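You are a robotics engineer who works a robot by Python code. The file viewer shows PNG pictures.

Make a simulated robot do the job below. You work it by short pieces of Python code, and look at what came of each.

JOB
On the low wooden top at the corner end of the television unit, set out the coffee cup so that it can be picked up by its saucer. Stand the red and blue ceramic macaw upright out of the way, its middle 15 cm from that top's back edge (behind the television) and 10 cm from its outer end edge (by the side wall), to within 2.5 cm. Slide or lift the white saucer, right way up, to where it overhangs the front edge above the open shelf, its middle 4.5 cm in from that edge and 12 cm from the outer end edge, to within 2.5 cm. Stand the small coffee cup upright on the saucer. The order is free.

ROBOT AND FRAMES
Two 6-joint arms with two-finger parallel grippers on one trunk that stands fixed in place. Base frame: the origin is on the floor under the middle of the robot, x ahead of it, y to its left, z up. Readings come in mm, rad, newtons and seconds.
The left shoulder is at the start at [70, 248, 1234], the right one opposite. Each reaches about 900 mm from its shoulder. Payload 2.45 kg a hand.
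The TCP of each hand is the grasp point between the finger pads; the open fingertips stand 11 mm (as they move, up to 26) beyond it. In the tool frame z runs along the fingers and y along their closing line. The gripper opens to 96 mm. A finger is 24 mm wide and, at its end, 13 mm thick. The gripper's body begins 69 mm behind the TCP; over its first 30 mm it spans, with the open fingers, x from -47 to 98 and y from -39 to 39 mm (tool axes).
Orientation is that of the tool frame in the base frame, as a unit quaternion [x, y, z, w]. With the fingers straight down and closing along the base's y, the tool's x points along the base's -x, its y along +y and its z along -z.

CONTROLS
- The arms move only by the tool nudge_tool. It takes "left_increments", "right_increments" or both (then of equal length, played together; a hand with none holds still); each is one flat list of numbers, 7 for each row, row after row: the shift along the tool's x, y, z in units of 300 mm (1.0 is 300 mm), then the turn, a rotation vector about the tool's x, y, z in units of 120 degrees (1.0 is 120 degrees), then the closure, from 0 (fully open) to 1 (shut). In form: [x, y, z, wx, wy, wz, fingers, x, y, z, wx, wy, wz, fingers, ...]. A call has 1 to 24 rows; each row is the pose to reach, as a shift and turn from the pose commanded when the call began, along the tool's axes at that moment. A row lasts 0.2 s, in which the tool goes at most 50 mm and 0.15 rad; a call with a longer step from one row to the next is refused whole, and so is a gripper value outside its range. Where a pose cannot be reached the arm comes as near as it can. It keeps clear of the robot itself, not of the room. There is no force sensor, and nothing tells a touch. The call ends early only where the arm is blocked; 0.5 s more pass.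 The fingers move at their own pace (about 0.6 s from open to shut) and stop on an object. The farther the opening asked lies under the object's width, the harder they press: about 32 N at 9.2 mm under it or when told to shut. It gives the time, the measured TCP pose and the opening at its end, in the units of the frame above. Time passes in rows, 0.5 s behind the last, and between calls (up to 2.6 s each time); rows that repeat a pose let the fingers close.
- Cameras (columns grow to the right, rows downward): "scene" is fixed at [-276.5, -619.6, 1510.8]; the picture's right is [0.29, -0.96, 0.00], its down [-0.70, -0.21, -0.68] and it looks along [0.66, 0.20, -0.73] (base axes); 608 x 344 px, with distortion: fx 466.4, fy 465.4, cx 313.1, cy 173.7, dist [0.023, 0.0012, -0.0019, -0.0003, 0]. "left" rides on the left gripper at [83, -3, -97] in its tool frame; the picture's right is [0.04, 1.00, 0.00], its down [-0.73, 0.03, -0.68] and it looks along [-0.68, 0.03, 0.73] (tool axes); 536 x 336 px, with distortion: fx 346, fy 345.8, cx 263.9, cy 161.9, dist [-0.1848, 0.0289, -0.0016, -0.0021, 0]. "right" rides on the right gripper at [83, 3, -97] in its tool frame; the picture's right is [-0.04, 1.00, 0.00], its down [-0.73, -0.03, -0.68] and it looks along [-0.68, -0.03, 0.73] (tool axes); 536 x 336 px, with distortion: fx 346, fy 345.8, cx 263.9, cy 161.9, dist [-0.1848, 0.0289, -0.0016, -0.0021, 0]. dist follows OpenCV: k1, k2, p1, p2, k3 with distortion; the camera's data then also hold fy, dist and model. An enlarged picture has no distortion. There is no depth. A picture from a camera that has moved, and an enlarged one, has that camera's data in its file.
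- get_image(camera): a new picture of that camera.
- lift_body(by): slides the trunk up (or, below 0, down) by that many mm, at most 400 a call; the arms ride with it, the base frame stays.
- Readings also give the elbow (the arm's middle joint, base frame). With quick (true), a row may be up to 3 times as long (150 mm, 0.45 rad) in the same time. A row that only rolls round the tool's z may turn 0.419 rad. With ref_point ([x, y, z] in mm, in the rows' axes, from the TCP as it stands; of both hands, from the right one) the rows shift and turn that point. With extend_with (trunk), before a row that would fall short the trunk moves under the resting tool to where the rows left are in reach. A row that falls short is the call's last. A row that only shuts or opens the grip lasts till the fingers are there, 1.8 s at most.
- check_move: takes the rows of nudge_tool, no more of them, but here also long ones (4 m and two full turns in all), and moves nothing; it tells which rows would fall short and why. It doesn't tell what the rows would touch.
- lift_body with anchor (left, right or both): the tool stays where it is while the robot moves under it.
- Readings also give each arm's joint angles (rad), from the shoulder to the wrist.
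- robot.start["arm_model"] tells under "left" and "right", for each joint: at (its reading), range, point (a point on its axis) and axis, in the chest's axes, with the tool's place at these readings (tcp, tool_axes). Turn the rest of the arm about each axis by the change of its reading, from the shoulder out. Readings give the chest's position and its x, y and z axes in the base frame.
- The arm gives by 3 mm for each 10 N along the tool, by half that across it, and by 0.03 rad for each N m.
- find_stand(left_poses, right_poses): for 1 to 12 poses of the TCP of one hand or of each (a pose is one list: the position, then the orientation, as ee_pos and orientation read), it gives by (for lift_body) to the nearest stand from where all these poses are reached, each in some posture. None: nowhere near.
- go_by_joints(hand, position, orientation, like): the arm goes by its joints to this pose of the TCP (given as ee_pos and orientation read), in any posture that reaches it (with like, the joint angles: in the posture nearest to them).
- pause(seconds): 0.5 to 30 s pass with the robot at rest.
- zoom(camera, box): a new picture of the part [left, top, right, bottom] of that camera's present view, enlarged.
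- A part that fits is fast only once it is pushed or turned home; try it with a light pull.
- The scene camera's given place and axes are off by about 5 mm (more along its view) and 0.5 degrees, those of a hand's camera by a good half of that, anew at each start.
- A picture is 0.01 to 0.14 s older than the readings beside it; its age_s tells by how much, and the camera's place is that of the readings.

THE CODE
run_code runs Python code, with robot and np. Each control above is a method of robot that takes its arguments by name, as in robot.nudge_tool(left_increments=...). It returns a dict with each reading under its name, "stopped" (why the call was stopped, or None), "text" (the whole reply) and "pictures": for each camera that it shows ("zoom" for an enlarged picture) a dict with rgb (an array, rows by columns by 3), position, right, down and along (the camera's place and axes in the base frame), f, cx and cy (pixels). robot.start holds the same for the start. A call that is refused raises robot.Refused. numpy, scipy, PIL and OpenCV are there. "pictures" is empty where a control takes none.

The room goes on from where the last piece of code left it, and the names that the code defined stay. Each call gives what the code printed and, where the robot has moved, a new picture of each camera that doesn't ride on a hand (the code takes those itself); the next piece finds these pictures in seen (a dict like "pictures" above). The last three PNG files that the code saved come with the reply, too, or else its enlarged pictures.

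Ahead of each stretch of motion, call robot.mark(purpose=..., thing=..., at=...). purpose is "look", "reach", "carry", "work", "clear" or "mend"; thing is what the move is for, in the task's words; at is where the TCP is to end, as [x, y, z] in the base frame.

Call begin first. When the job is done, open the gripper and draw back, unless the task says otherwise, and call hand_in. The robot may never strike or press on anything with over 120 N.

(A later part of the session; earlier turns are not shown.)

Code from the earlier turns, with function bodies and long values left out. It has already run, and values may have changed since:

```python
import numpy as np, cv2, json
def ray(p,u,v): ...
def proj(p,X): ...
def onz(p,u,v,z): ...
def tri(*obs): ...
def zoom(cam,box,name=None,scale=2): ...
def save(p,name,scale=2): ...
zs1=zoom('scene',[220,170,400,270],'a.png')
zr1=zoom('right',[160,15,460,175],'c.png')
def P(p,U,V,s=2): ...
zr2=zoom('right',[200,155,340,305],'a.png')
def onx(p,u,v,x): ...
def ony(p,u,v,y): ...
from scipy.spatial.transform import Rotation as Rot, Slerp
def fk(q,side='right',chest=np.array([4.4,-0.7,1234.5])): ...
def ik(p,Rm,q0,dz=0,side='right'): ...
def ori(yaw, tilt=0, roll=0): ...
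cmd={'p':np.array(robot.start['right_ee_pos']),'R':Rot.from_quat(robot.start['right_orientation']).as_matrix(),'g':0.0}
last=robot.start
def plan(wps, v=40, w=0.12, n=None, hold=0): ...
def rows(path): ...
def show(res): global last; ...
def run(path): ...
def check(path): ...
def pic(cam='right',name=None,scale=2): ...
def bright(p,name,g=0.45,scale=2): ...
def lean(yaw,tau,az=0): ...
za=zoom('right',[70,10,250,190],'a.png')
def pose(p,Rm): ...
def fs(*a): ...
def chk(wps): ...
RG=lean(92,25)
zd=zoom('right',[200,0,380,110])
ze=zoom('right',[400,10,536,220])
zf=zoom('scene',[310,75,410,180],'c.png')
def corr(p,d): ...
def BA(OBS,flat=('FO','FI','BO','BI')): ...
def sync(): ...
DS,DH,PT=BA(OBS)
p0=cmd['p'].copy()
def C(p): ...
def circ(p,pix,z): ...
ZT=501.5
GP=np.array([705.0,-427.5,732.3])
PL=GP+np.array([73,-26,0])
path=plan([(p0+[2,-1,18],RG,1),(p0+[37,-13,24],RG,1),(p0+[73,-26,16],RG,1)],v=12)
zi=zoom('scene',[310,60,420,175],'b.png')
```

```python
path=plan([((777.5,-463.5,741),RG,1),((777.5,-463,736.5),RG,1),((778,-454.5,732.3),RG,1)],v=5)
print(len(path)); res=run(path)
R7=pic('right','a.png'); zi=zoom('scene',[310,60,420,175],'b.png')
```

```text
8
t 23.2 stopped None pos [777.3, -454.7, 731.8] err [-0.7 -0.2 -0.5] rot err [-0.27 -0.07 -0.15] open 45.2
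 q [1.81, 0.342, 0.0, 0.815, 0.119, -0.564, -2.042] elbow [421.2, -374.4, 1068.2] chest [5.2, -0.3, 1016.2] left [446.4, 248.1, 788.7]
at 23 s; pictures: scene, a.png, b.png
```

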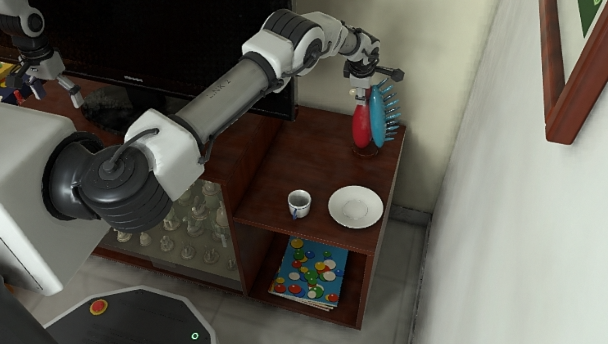

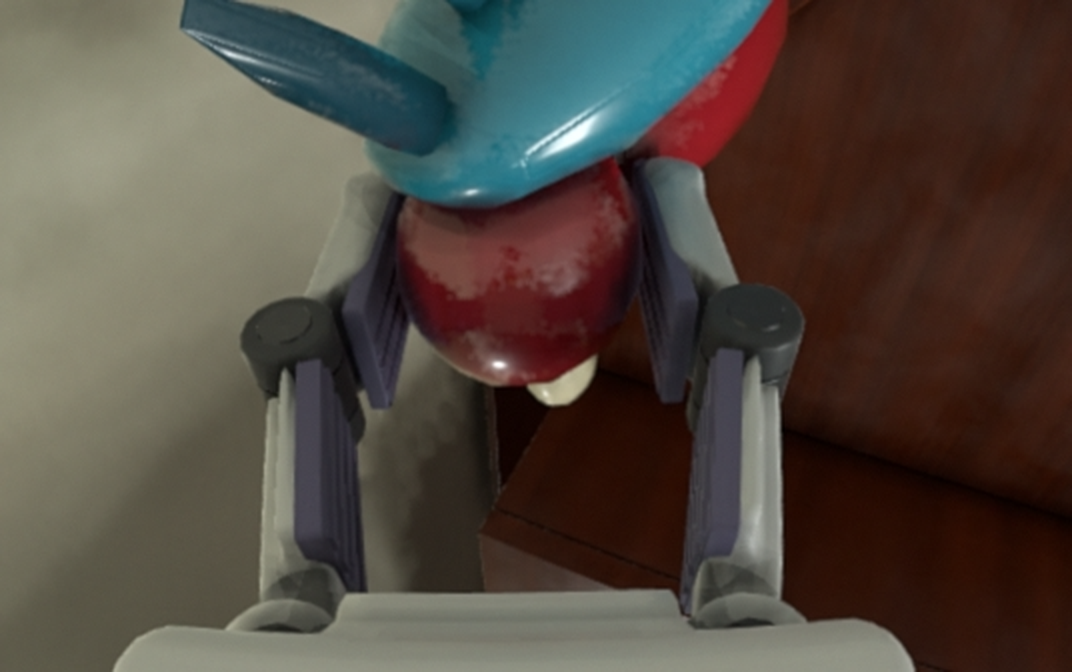

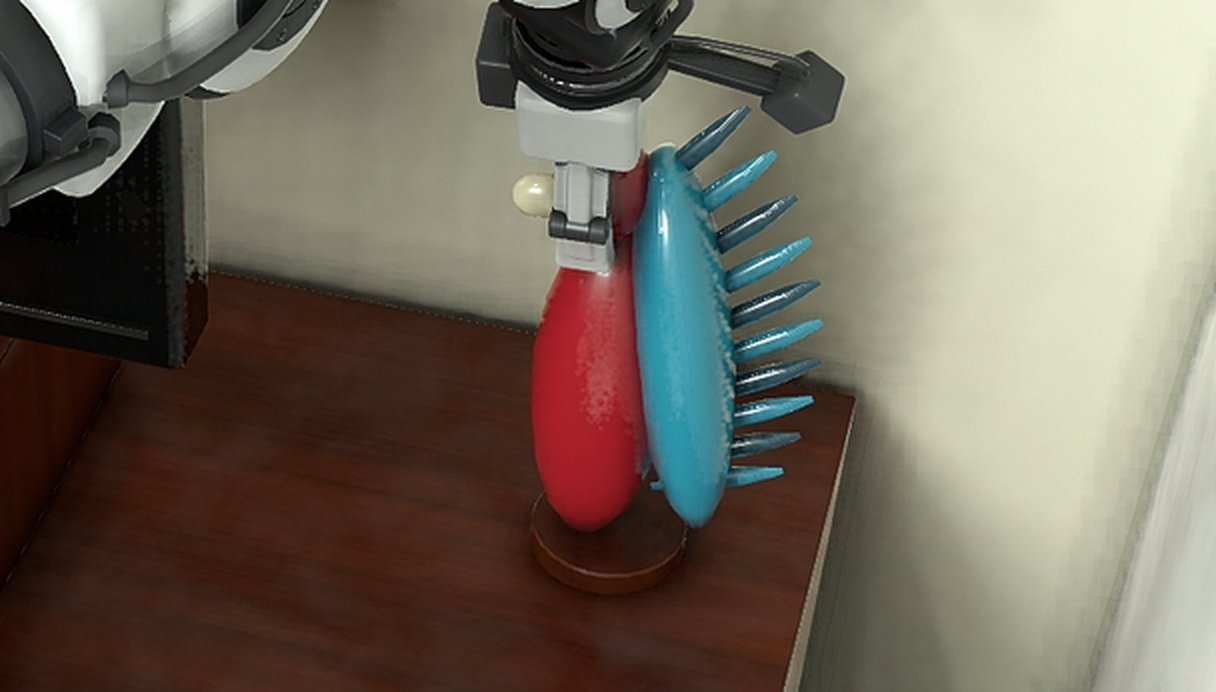

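```python
print('base',circ(zi,[(531,525),(540,550),(570,569),(610,575),(650,568),(678,549),(686,528),(543,493)],513))
def edge_fit(p,thr=120):
    g=p['rgb'].min(2); m=(g>thr).astype(np.uint8)
    n,lab,st,ce=cv2.connectedComponentsWithStats(m); return lab,st,ce
def outline(p,seed,thr=110):
    g=cv2.resize(p['rgb'].min(2),None,fx=2,fy=2,interpolation=cv2.INTER_CUBIC); m=(g>thr).astype(np.uint8)
    n,lab=cv2.connectedComponents(m); m=(lab==lab[seed[1],seed[0]]).astype(np.uint8)
    c=max(cv2.findContours(m,cv2.RETR_EXTERNAL,cv2.CHAIN_APPROX_NONE)[0],key=len)[:,0]
    return c[::12]
oa=outline(zr1,(264,396)); ob=[q for q in outline(zs1,(915,272),140) if not(790<q[0]<870 and q[1]<135) and q[0]<1090]
for z in (515,520,525,530): print(z,circ(zr1,oa,z),circ(zs1,ob,z))
SC=np.array([537,-504.]); ST=np.array([466.5,-468.5]); u=(ST-SC)/np.linalg.norm(ST-SC); yaw=np.degrees(np.arctan2(-u[1],-u[0])); print(u,yaw)
RS=ori(yaw,8)
A=np.r_[SC-u*92,610]
pl=cmd['p'].copy()
wps=[(pl-RG[:,2]*95,RG,0.12),((650,-500,800),lean(45,18,-10),0.3),(A,RS,0.48)]
sv=dict(cmd); cmd['g']=0.12
path=plan(wps,v=40,w=0.125); print(len(path))
q=np.array(last['right_joint angles'])
for p,Rm,g in path[::2]+[(np.r_[SC-u*92,533],RS,0),(np.r_[ST-u*82,533],RS,0)]:
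    q,e,pts=ik(p,Rm,q,-218); print(p.round(),q,round(e,1))
cmd.update(sv)
```

```text
base (array([ 786.38, -476.02]), np.float64(39.62884448848556))
515 (array([ 545.37, -505.43]), np.float64(76.26644834709668)) (array([ 545.58, -502.32]), np.float64(75.05749375545346))
520 (array([ 541.94, -504.77]), np.float64(75.4088857789186)) (array([ 541.48, -502.91]), np.float64(74.67990978228919))
525 (array([ 538.51, -504.1 ]), np.float64(74.5513232107402)) (array([ 537.38, -503.5 ]), np.float64(74.30232580911921))
530 (array([ 535.07, -503.43]), np.float64(73.69376064255987)) (array([ 533.28, -504.09]), np.float64(73.92474183595448))
[-0.89  0.45] -26.727361733014682
24
[ 776. -454.  738.] [ 1.8   0.34  0.    0.79  0.13 -0.59 -2.05] 0.0
[ 759. -454.  783.] [ 1.95  0.37  0.    0.96  0.04 -0.56 -2.  ] 0.0
[ 731. -455.  818.] [ 2.1   0.4   0.    1.15 -0.09 -0.51 -1.87] 0.0
[ 700. -465.  816.] [ 2.17  0.44  0.    1.28 -0.25 -0.48 -1.53] 0.0
[ 672. -482.  810.] [ 2.21  0.5   0.    1.36 -0.39 -0.47 -1.21] 0.0
[ 652. -498.  802.] [ 2.22  0.54  0.    1.38 -0.46 -0.5  -0.95] 0.0
[ 642. -508.  789.] [ 2.2   0.56  0.    1.38 -0.51 -0.51 -0.69] 0.0
[ 634. -518.  764.] [ 2.15  0.57  0.    1.36 -0.53 -0.51 -0.45] 0.0
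[ 627. -527.  729.] [ 2.07  0.57  0.    1.32 -0.49 -0.51 -0.25] 0.0
[ 622. -535.  686.] [ 1.96  0.56  0.    1.24 -0.39 -0.5  -0.1 ] 0.0
[ 620. -542.  639.] [ 1.82  0.55  0.    1.12 -0.24 -0.52 -0.01] 0.0
[ 619. -545.  613.] [ 1.73  0.53  0.    1.04 -0.14 -0.54  0.04] 0.0
[ 619. -545.  533.] [ 1.47  0.48  0.    0.79  0.09 -0.56 -0.08] 0.0
[ 540. -505.  533.] [ 1.68  0.54  0.    1.34 -0.23 -0.19  0.15] 0.0
at 23 s; pictures: none, as the robot has not moved
```

```python
robot.mark(purpose='clear',thing='red and blue ceramic macaw',at=(pl-RG[:,2]*95).tolist())
cmd['g']=1.0
res=run([(pl,RG,0.45),(pl,RG,0.12)])
print(res['right_opening'])
if res['right_opening']>75:
    robot.mark(purpose='reach',thing='white saucer',at=np.r_[SC-u*92,534].tolist())
    path=plan(wps,v=40,w=0.125)
    res=run(path)
R8=pic('right','a.png'); zj=zoom('scene',[280,70,430,250],'b.png')
```

```text
t 25.0 stopped None pos [778.2, -455.2, 730.6] err [ 0.2 -0.7 -1.7] rot err [ 0.46 -0.16 -0.07] open 84.4
 q [1.801, 0.346, 0.0, 0.806, 0.143, -0.571, -2.061] elbow [421.9, -376.8, 1068.4] chest [5.3, -0.4, 1016.2] left [446.3, 248.0, 788.8]
84.4
t 30.5 stopped None pos [619.5, -544.8, 607.1] err [ 0.33  0.58 -2.9 ] rot err [ 0.32 -0.21 -0.04] open 50.6
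 q [1.74, 0.534, 0.0, 1.054, -0.138, -0.522, 0.049] elbow [395.3, -437.7, 1039.6] chest [5.0, -0.8, 1016.2] left [446.4, 247.8, 788.9]
at 31 s; pictures: scene, a.png, b.png
```

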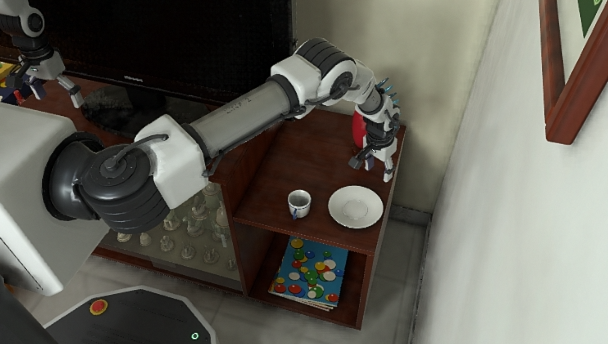

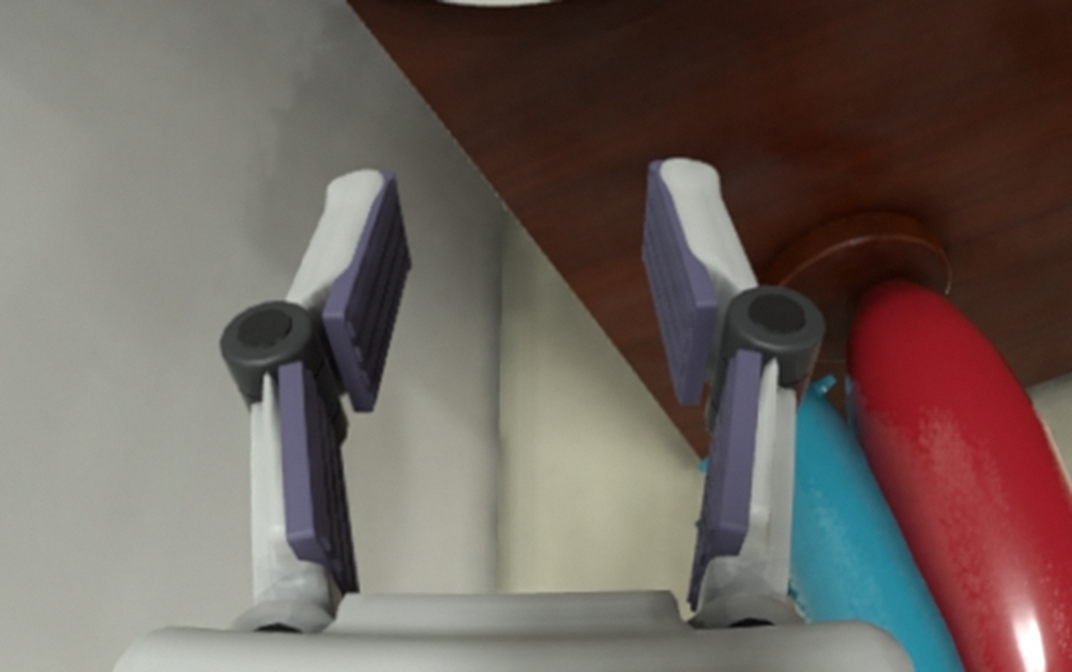

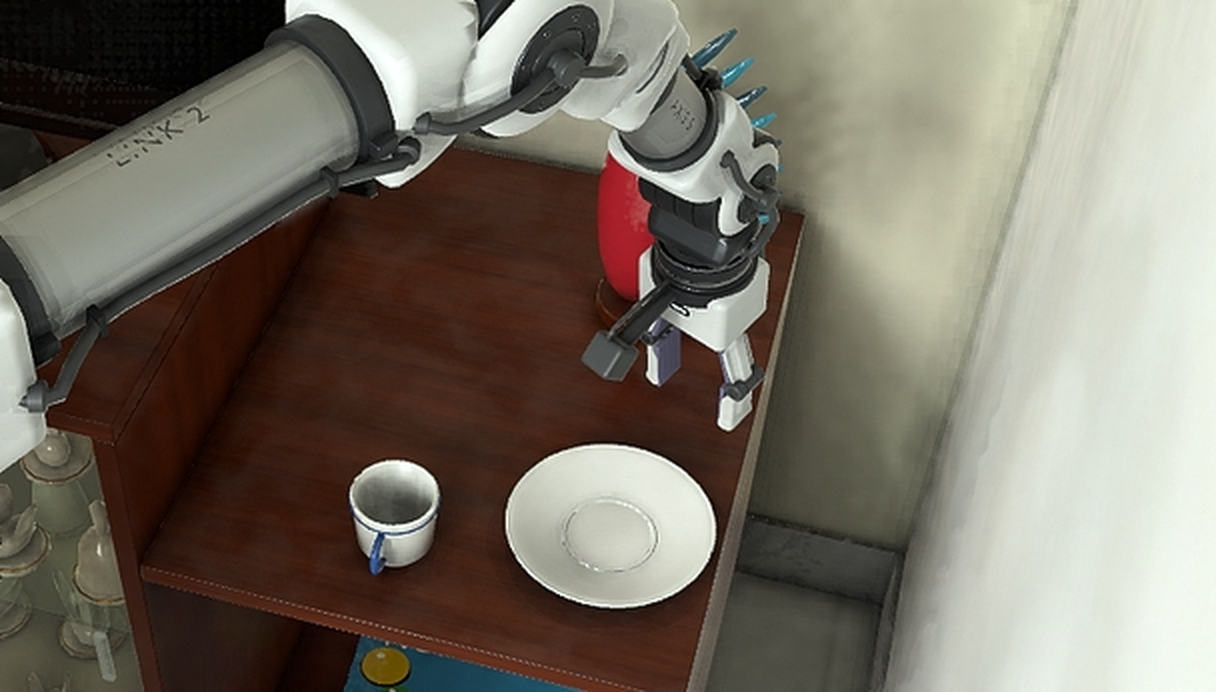

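```python
for z in (520,526,532):
    e=onz(*P(C(R8),498,6),z); print(z,e,np.linalg.norm(e[:2]-SC))
for z in (497,501.5,506): print(z,[onz(*P(C(R8),*q),z)[:2] for q in [(349,2),(500,195),(690,440)]], circ(R8,[(778,286),(820,252),(880,236),(925,244),(949,268),(948,290)],z+11.5))
Rm=Rot.from_quat(last['right_orientation']).as_matrix(); tp=np.array(last['right_ee_pos'])
# fingertip corners, in the tool frame
for q in [(395,173),(411,264),(655,161),(642,254)]:
    o,d=ray(*P(C(R8),*q)); o=Rm.T@(o-tp); d=Rm.T@d; y=np.sign(q[0]-528)*25.3; print(o+d*(y-o[1])/d[1], [ (o+d*(x-o[0])/d[0]) for x in ((12,) if q[1]<200 else (-12,))])
```

```text
520 [ 605.89 -542.75  520.  ] 79.04481637652891
526 [ 603.52 -541.19  526.  ] 76.20680471651146
532 [ 601.14 -539.63  532.  ] 73.36933238010707
497 [array([ 591.56, -585.24]), array([ 677.3 , -585.33]), array([ 885.7 , -583.79])] (array([ 794.3 , -478.96]), np.float64(41.68246880733154))
501.5 [array([ 590.32, -583.22]), array([ 674.07, -583.31]), array([ 877.62, -581.8 ])] (array([ 787.97, -479.44]), np.float64(40.65167388100108))
506 [array([ 589.08, -581.2 ]), array([ 670.84, -581.29]), array([ 869.54, -579.81])] (array([ 781.64, -479.92]), np.float64(39.620878954660405))
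[  9.21 -25.3   28.66] [array([ 12.  , -24.1 ,  23.81])]
[-13.71 -25.3   27.47] [array([-12.  , -24.74,  25.25])]
[18.5  25.3  13.43] [array([12.  , 27.37, 24.81])]
[-7.13 25.3  19.71] [array([-12. ,  26.4,  26.1])]
at 31 s; pictures: none, as the robot has not moved
```

```python
sync()
ZP=536.5
B=np.r_[SC-u*91,ZP]; E=np.r_[ST-u*80.8,ZP]
res=run(plan([(B,RS,0.48)],v=22))
robot.mark(purpose='carry',thing='white saucer',at=E.tolist())
off=np.array(last['right_ee_pos'])-cmd['p']; print(off)
res=run(plan([(E-off,RS,0.48)],v=10))
R9=pic('right','a.png'); zk=zoom('scene',[220,170,400,270],'b.png')
```

```text
t 32.7 stopped None pos [619.4, -546.4, 536.5] err [ 1.12 -1.47  0.  ] rot err [ 0.32 -0.21 -0.04] open 50.6
 q [1.525, 0.492, 0.0, 0.862, 0.065, -0.524, -0.077] elbow [396.9, -426.8, 968.6] chest [5.0, -0.7, 1016.2] left [446.4, 247.8, 788.9]
[ 1.12 -1.47  0.  ]
t 35.3 stopped None pos [539.3, -504.5, 535.5] err [ 1.76 -1.13 -1.  ] rot err [ 0.29 -0.32 -0.03] open 50.8
 q [1.709, 0.55, 0.0, 1.379, -0.307, -0.173, 0.216] elbow [390.9, -445.3, 1030.4] chest [4.8, -0.6, 1016.2] left [446.4, 247.9, 788.9]
at 35 s; pictures: scene, a.png, b.png
```

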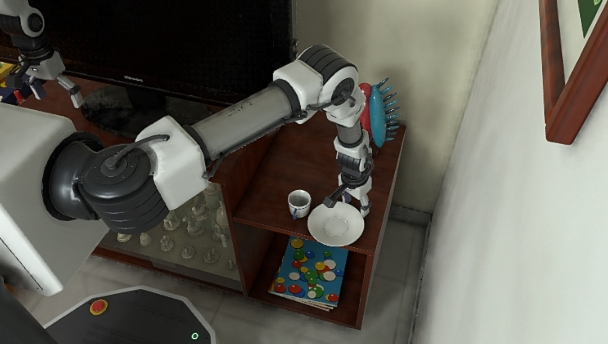

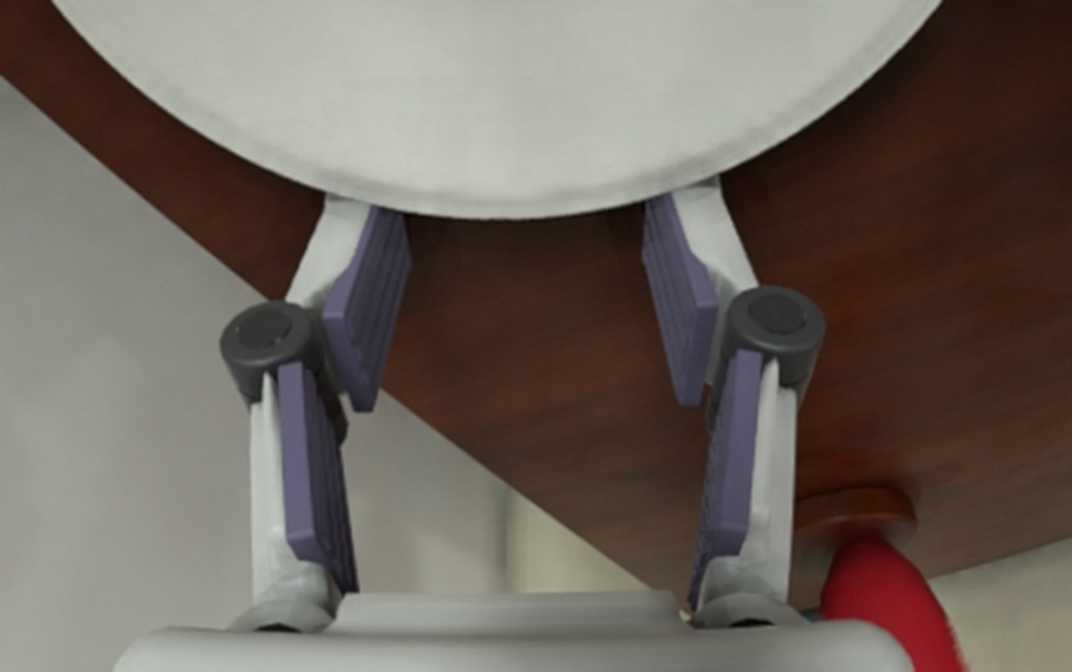

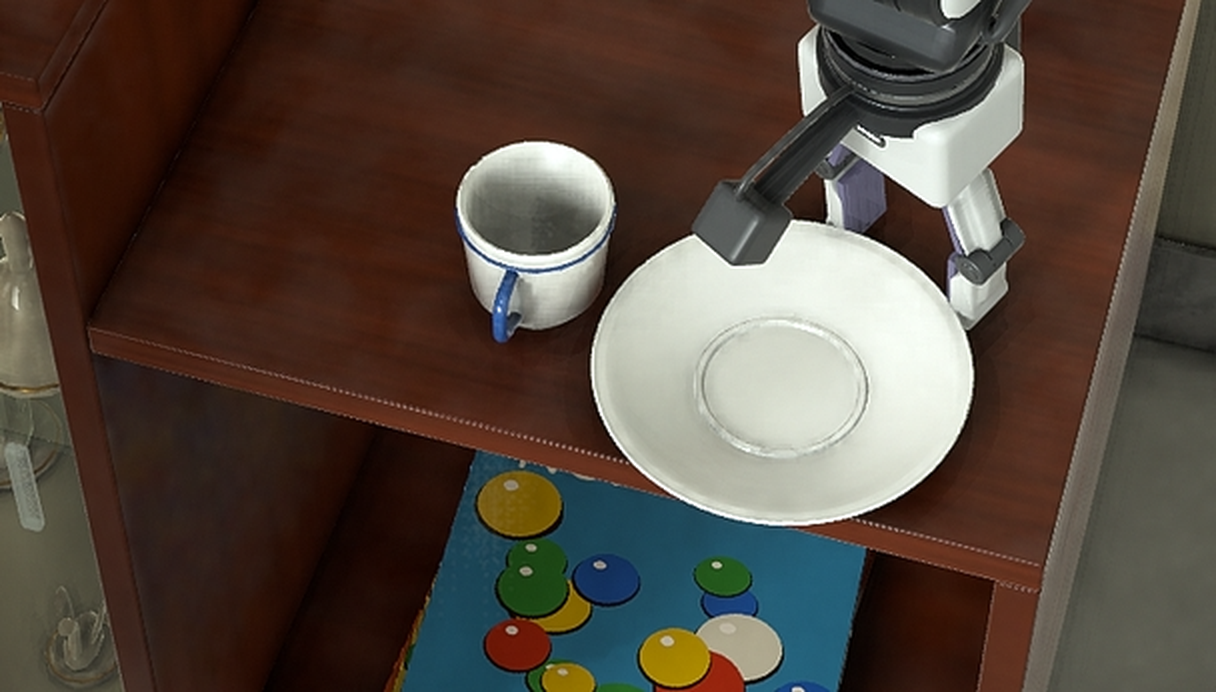

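```python
oc=[q for q in outline(zk,(783,390),140) if q[1]>335]
od=[q for q in outline(R9,(500,100),110) if q[1]>8 and not(315<q[0]<410) and not(640<q[0]<730)]
for z in (520,523,526,529): print(z,circ(zk,oc,z),circ(R9,od,z))
for z in (508,511,514): print('ring',z,circ(zk,[(695,385),(872,390),(780,315),(785,461),(720,335),(845,335),(720,437),(848,440)],z))
rim=[(457,200),(480,160),(536,141),(590,158),(615,200),(595,240),(536,261),(478,241)]
for z in (556,559.5,563): print('cup',z,circ(zk,rim,z),circ(zr1,[(524,360),(545,310),(603,285),(655,300),(676,345),(655,395),(595,418),(545,402)],z),circ(ze,[(841,185),(865,125),(930,90),(1000,85),(1055,125),(1040,185),(990,230),(920,245),(865,228)],z))
print('cup bottom',[onz(*P(C(zk),*q),ZT) for q in [(537,330),(590,303)]],'handle',tri(P(C(zk),502,320),P(C(zr1),602,222)))
```

```text
520 (array([ 469.54, -465.81]), np.float64(74.60479823953342)) (array([ 503.89, -487.46]), np.float64(57.14992172669412))
523 (array([ 467.3 , -466.27]), np.float64(74.37847571542264)) (array([ 502.52, -486.56]), np.float64(55.43828318646742))
526 (array([ 465.05, -466.74]), np.float64(74.15215319130652)) (array([ 501.15, -485.66]), np.float64(53.72664464624423))
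529 (array([ 462.81, -467.2 ]), np.float64(73.92583066719331)) (array([ 499.77, -484.76]), np.float64(52.01500610602825))
ring 508 (array([ 468.98, -467.49]), np.float64(35.45085579211025))
ring 511 (array([ 466.77, -467.94]), np.float64(35.34460075597944))
ring 514 (array([ 464.56, -468.4 ]), np.float64(35.238345719846315))
cup 556 (array([ 493.64, -357.8 ]), np.float64(30.94844689624828)) (array([ 493.56, -357.88]), np.float64(31.56364718326117)) (array([ 489.76, -358.59]), np.float64(31.703881349262208))
cup 559.5 (array([ 490.83, -358.76]), np.float64(30.834775441012738)) (array([ 491.36, -358.64]), np.float64(31.289976118292916)) (array([ 490.83, -359.81]), np.float64(31.449535455379188))
cup 563 (array([ 488.03, -359.72]), np.float64(30.721103985788265)) (array([ 489.17, -359.41]), np.float64(31.016305053324917)) (array([ 491.91, -361.03]), np.float64(31.195189561491798))
cup bottom [array([ 472.17, -364.13,  501.5 ]), array([ 491.58, -380.5 ,  501.5 ])] handle (array([ 440.6 , -360.82,  545.38]), [0.0, 0.0])
at 35 s; pictures: none, as the robot has not moved
```

```python
sync()
CU=np.array([491,-359.3]); RC=ori(0,0); GZ=555.0
e0=cmd['p'].copy(); ub=np.r_[-u,0]
robot.mark(purpose='reach',thing='small coffee cup',at=[491,-359.3,GZ])
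wps=[(e0+ub*7+[0,0,6],RS,0.48),(e0+ub*7+[0,0,50],ori(yaw+3,7),0.42),((515,-430,618),ori(-12,3),0.2),((491,-361,606),RC,0.1),(np.r_[CU,585],RC,0.1),(np.r_[CU,GZ],RC,0.1)]
path=plan(wps,v=22); check(path)
for p,Rm,g in path: print(p.round(),end=' ')
```

```text
16 rows: every row is in reach
[ 543. -506.  538.] [ 546. -508.  546.] [ 546. -508.  567.] [ 546. -508.  586.] [ 543. -501.  597.] [ 536. -484.  606.] [ 527. -461.  614.] [ 518. -439.  618.] [ 511. -419.  618.] [ 502. -395.  616.] [ 495. -373.  612.] [ 491. -361.  607.] [ 491. -359.  588.] [ 491. -359.  570.] [ 491. -359.  559.] [ 491. -359.  555.]
at 35 s; pictures: scene
```

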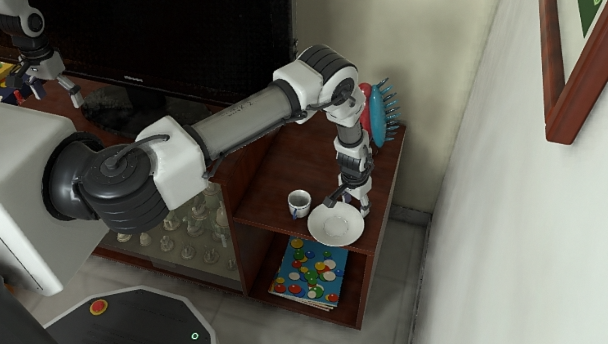

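```python
res=run(path)
R10=pic('right','a.png'); zl=zoom('scene',[220,150,400,260],'b.png')
```

```text
t 39.5 stopped None pos [490.6, -358.3, 555.4] err [-0.4  1.   0.4] rot err [ 0.23 -0.23 -0.11] open 86.2
 q [1.813, 0.311, 0.0, 1.716, -0.698, -0.105, 0.394] elbow [426.1, -364.5, 1072.8] chest [4.9, -0.2, 1016.2] left [446.4, 248.2, 788.8]
at 40 s; pictures: scene, a.png, b.png
```

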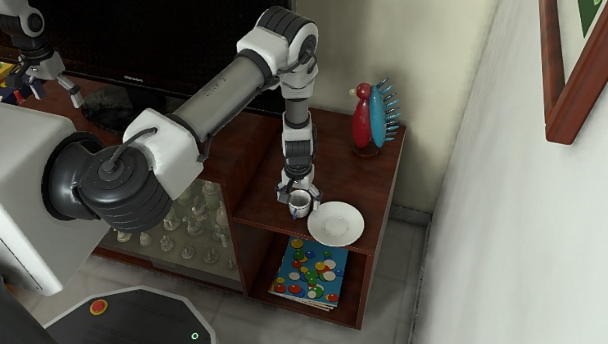

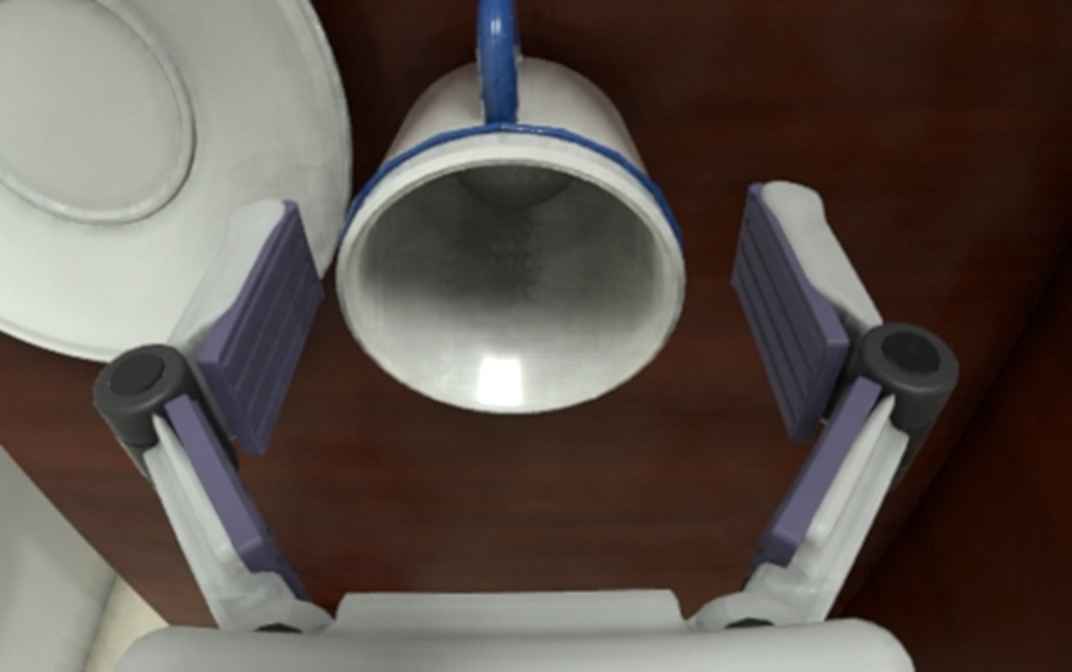

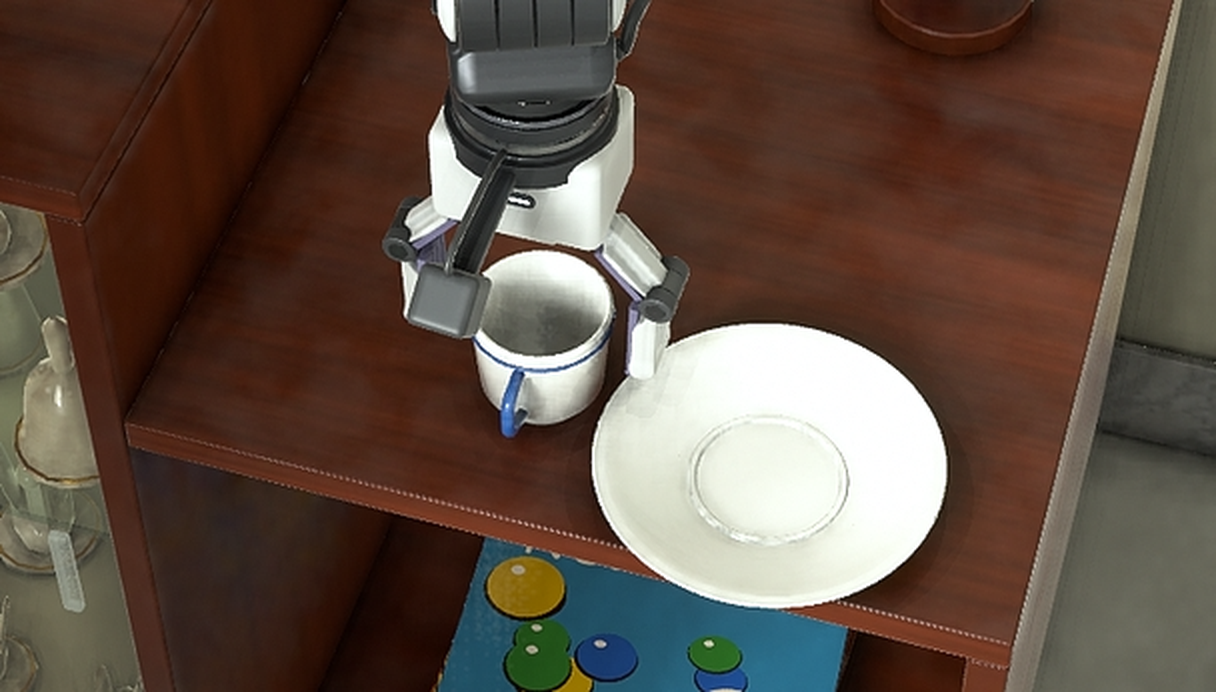

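```python
rimp=[(337,275),(355,215),(420,163),(510,143),(600,158),(665,210),(685,275),(660,345),(590,395),(510,413),(430,397),(365,350)]
for z in (556,559.5,563): print('cup',z,circ(R10,rimp,z))
ringp=[(135,8),(172,55),(193,115),(188,175),(160,210),(110,222),(55,213),(5,188)]
sp=[(311,3),(337,70),(351,140),(349,200),(95,361),(45,349),(3,333)]
for z in (505,508,511,514): print('ring',z,circ(R10,ringp,z),circ(zl,[(689,478),(850,482),(768,415),(770,545),(712,434),(825,432),(710,523),(828,525)],z))
for z in (520,523,526,529): print('rim',z,circ(R10,sp,z))
zm=zoom('right',[0,0,200,190],'a.png')
```

```text
cup 556 (array([ 493.56, -359.43]), np.float64(32.23806341024386))
cup 559.5 (array([ 490.52, -359.18]), np.float64(31.067432110504612))
cup 563 (array([ 487.48, -358.92]), np.float64(29.896800810771865))
ring 505 (array([ 468.78, -470.32]), np.float64(35.90237254344014)) (array([ 470.52, -466.52]), np.float64(34.39866344714305))
ring 508 (array([ 467.58, -467.91]), np.float64(35.17159318001691)) (array([ 468.31, -466.98]), np.float64(34.29587019025929))
ring 511 (array([ 466.38, -465.51]), np.float64(34.440813816590556)) (array([ 466.1 , -467.43]), np.float64(34.1930769333668))
ring 514 (array([ 465.18, -463.11]), np.float64(33.71003445316346)) (array([ 463.89, -467.89]), np.float64(34.090283676482564))
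rim 520 (array([ 467.96, -470.06]), np.float64(77.27013718781393))
rim 523 (array([ 466.65, -467.39]), np.float64(75.51912662389718))
rim 526 (array([ 465.33, -464.73]), np.float64(73.76811605997973))
rim 529 (array([ 464.01, -462.06]), np.float64(72.01710549607003))
at 40 s; pictures: a.png
```

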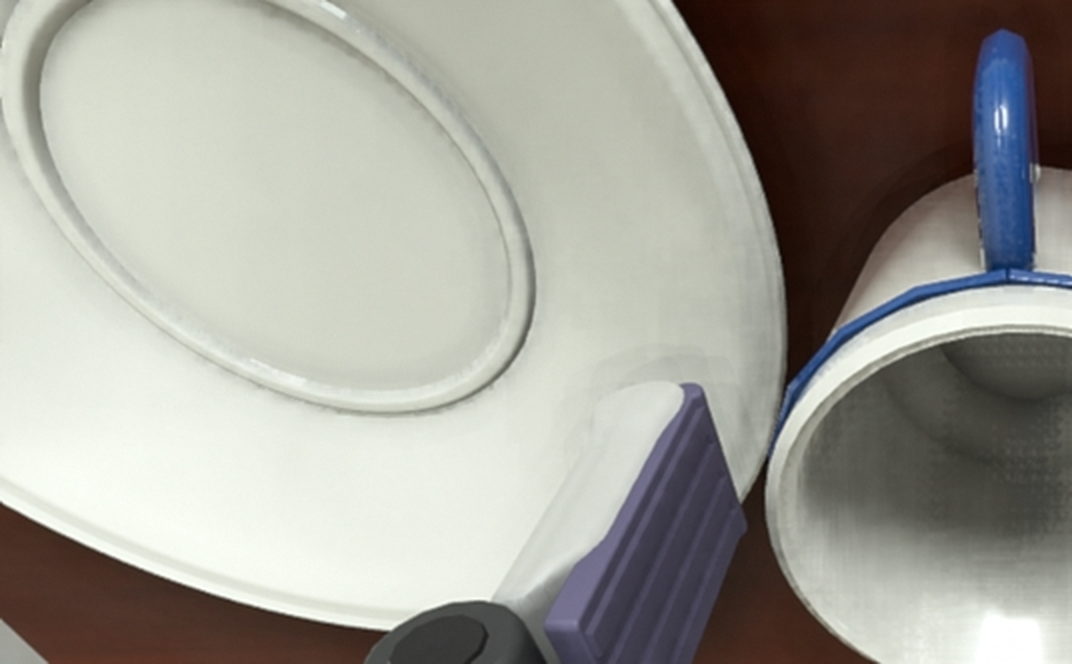

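```python
sync()
g0=np.array([490.6,-359.6,555.4])
res=run([(g0,RC,0.28),(g0,RC,0.43),(g0,RC,0.43)])
gm=np.array(last['right_ee_pos'])
if 57<res['right_opening']<66:
    dxy=np.array([467.3-490.5,-467+359.2,0])
    robot.mark(purpose='carry',thing='small coffee cup',at=(g0+dxy+[0,0,7]).tolist())
    path=plan([(g0+[0,0,30],RC,0.43),(g0+dxy*0.15+[0,0,46],RC,0.43),(g0+dxy*0.8+[0,0,42],RC,0.43),(g0+dxy+[0,0,26],RC,0.43),(g0+dxy+[0,0,15],RC,0.43)],v=18)
    res=run(path)
R11=pic('right','a.png'); zl=zoom('scene',[250,150,400,260],'b.png')
```

```text
t 40.4 stopped None pos [491.4, -359.2, 556.7] err [0.8 0.4 1.3] rot err [ 0.23 -0.11 -0.23] open 59.0
 q [1.813, 0.312, 0.0, 1.714, -0.674, -0.108, 0.367] elbow [425.2, -363.5, 1072.6] chest [4.9, -0.2, 1016.2] left [446.5, 248.2, 788.7]
t 43.7 stopped None pos [463.8, -467.9, 570.9] err [-3.6 -0.5  0.5] rot err [ 0.34 -0.11 -0.11] open 59.0
 q [1.88, 0.632, 0.0, 1.679, -0.888, -0.223, 0.269] elbow [367.0, -468.9, 1078.7] chest [3.8, -0.7, 1016.8] left [446.4, 247.8, 788.9]
at 44 s; pictures: scene, a.png, b.png
```

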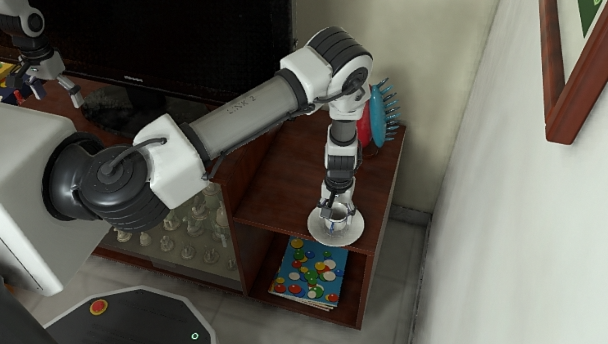

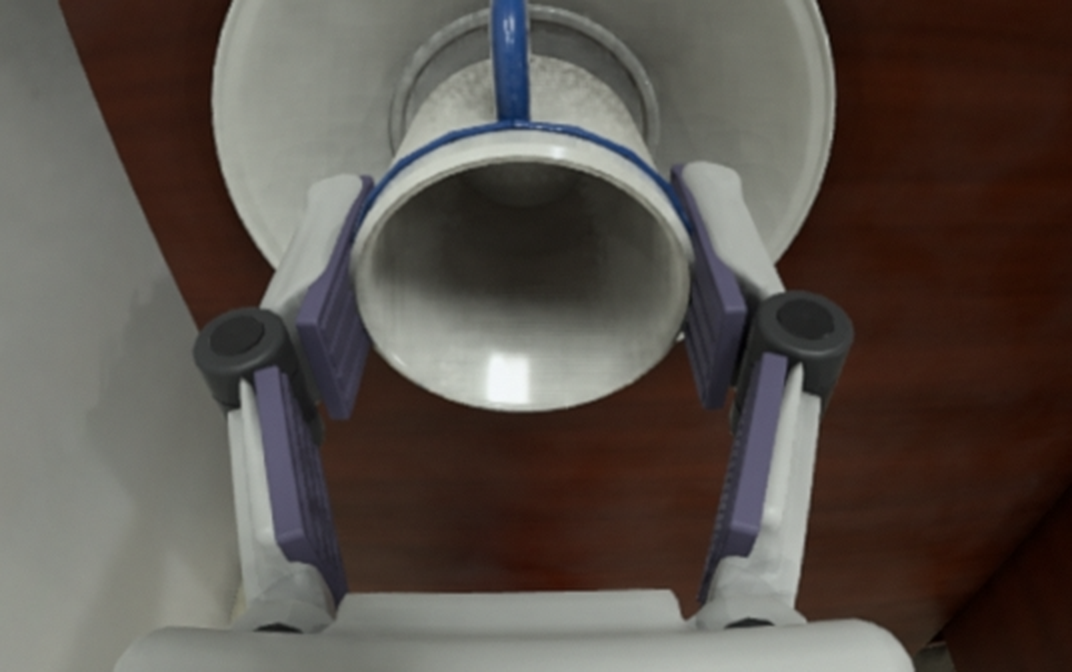

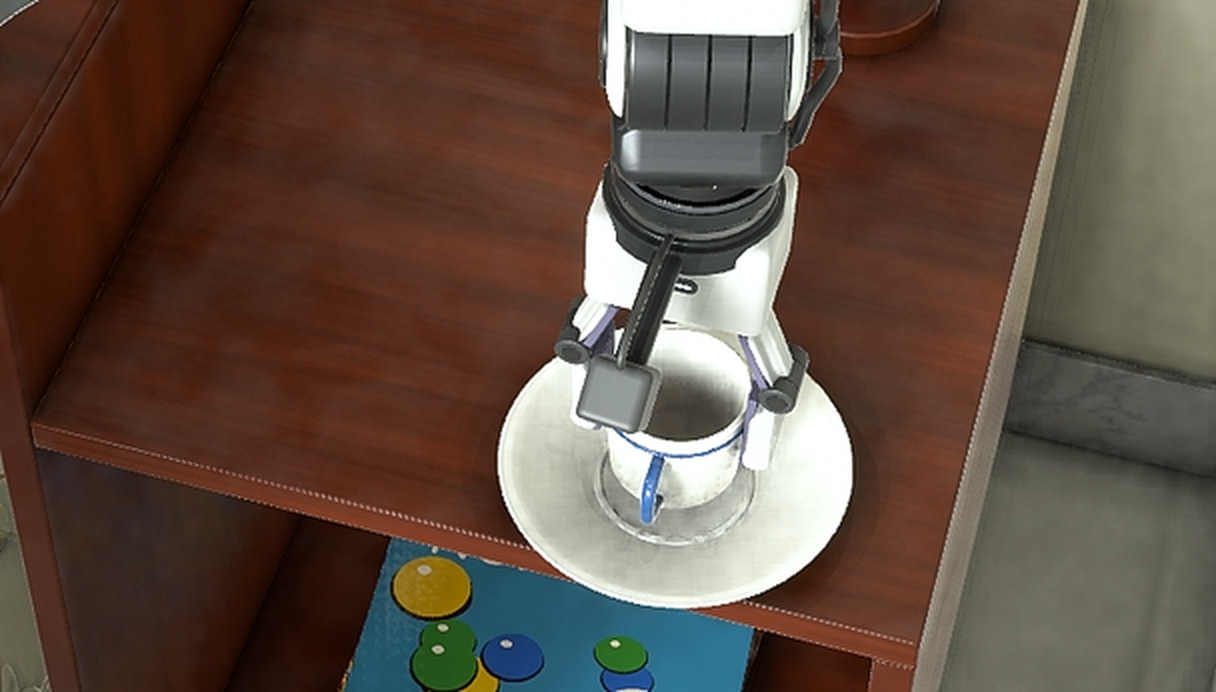

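```python
print(circ(R11,[(391,125),(402,75),(440,28),(485,8),(545,4),(600,24),(642,65),(660,120)],509),circ(R11,[(355,270),(372,212),(435,160),(522,141),(612,158),(672,210),(692,275),(668,345),(600,393),(522,411),(445,396),(380,350)],574.5))
sync()
res=run(plan([((467.3,-467.3,566),RC,0.43),((467.5,-467.3,561.8),RC,0.43)],v=4))
R12=pic('right','a.png'); zl=zoom('scene',[250,150,400,260],'b.png')
```

```text
(array([ 468.05, -466.24]), np.float64(34.01937589998553)) (array([ 465.47, -466.65]), np.float64(30.61613927351555))
t 45.1 stopped None pos [470.0, -467.1, 562.4] err [2.5 0.2 0.6] rot err [ 0.23 -0.11 -0.11] open 59.0
 q [1.845, 0.607, 0.0, 1.641, -0.764, -0.215, 0.166] elbow [377.9, -461.7, 1071.8] chest [3.3, -0.2, 1016.9] left [446.1, 248.1, 789.0]
at 45 s; pictures: scene, a.png, b.png
```

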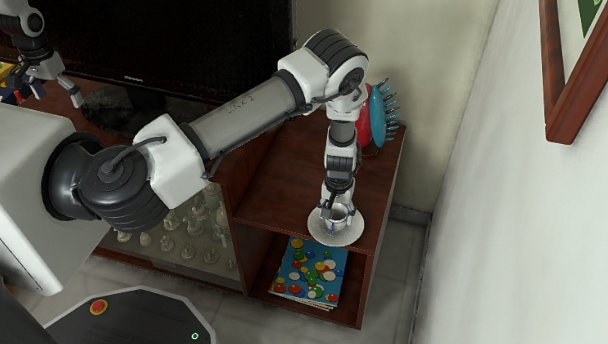

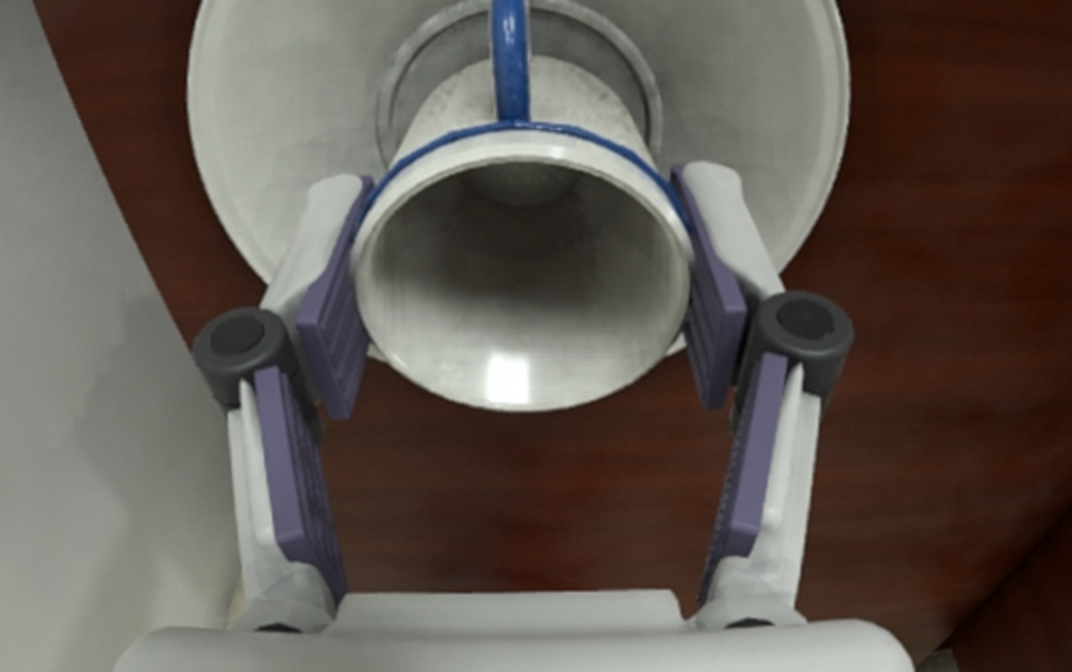

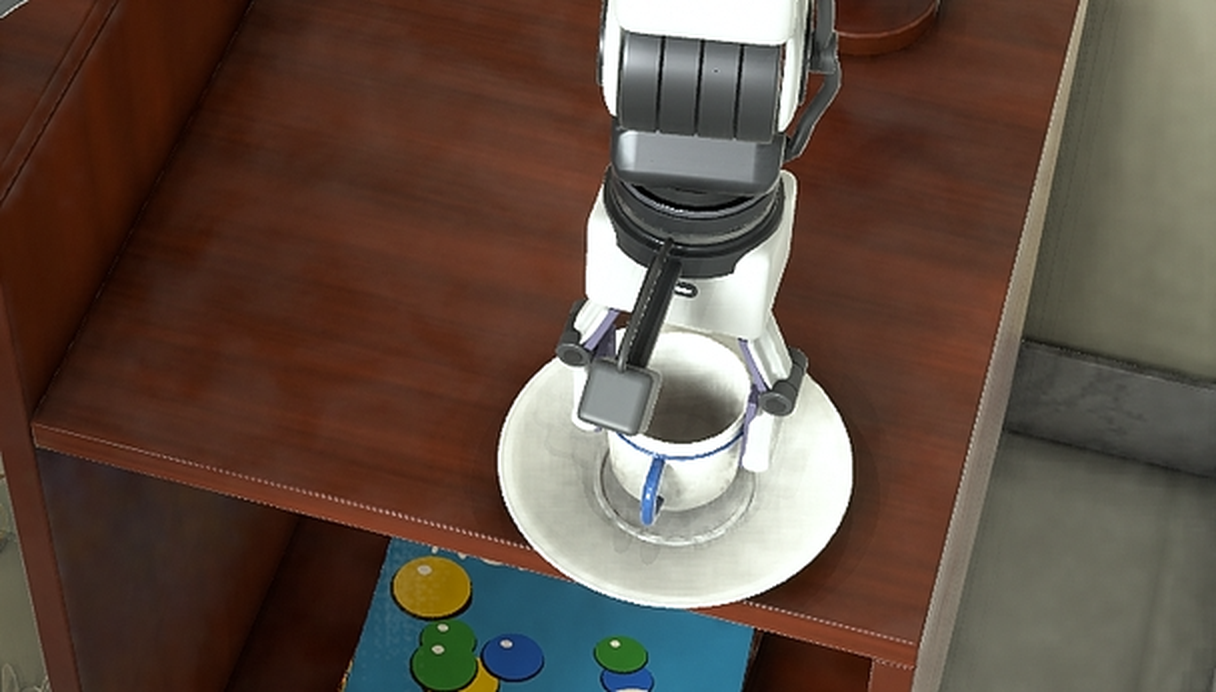

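```python
sync()
p1=cmd['p']+[-1.2,0,-2.5]
res=run([(cmd['p']+[-0.8,0,-1.5],RC,0.43),(p1,RC,0.43)])
R13=pic('right','a.png')
```

```text
t 45.8 stopped None pos [469.8, -466.9, 562.4] err [1.  0.2 2.5] rot err [ 0.23 -0.34  0.  ] open 59.0
 q [1.845, 0.607, 0.0, 1.642, -0.784, -0.209, 0.183] elbow [374.7, -464.0, 1069.0] chest [2.8, -0.7, 1015.6] left [445.7, 249.6, 787.7]
at 46 s; pictures: scene, a.png
```

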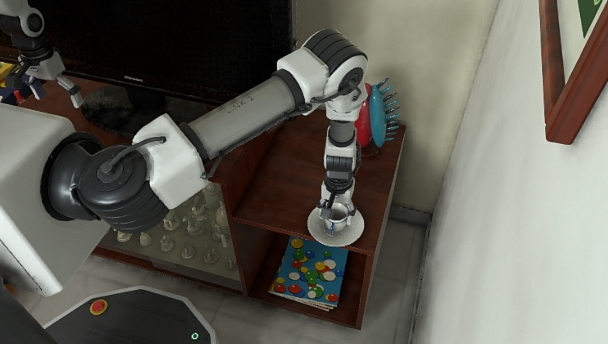

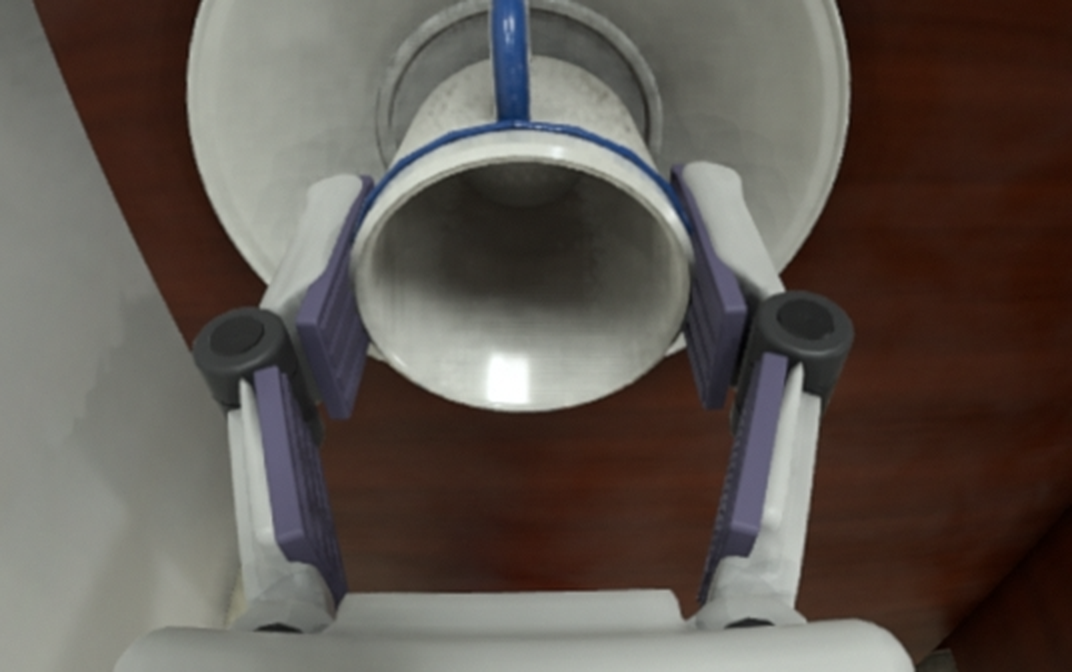

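```python
END=np.array([395,-455,700.])
robot.mark(purpose='clear',thing='small coffee cup',at=END.tolist())
p2=cmd['p']+[0.8,0,1.5]
head=[(p2,RC,0.25),(p2,RC,0.0)]
sv=dict(cmd); cmd['p']=p2; cmd['g']=0
tail=plan([(p2+[0,0,55],RC,0),(END,RC,0)],v=28); cmd.update(sv)
path=head+tail; t=robot.check_move(right_increments=rows(path))['text']; print(t)
if 'every row' in t:
    res=run(path)
R14=pic('right','a.png'); zl=zoom('scene',[240,70,440,260],'b.png')
```

```text
every row is in reach
t 48.9 stopped None pos [394.3, -455.9, 698.8] err [-0.7 -0.9 -1.2] rot err [ 0.23 -0.34  0.  ] open 95.3
 q [2.433, 1.023, 0.0, 2.11, -1.567, -0.696, 0.745] elbow [221.7, -568.4, 1147.8] chest [3.3, -1.2, 1015.7] left [447.4, 245.9, 788.2]
at 49 s; pictures: scene, a.png, b.png
```

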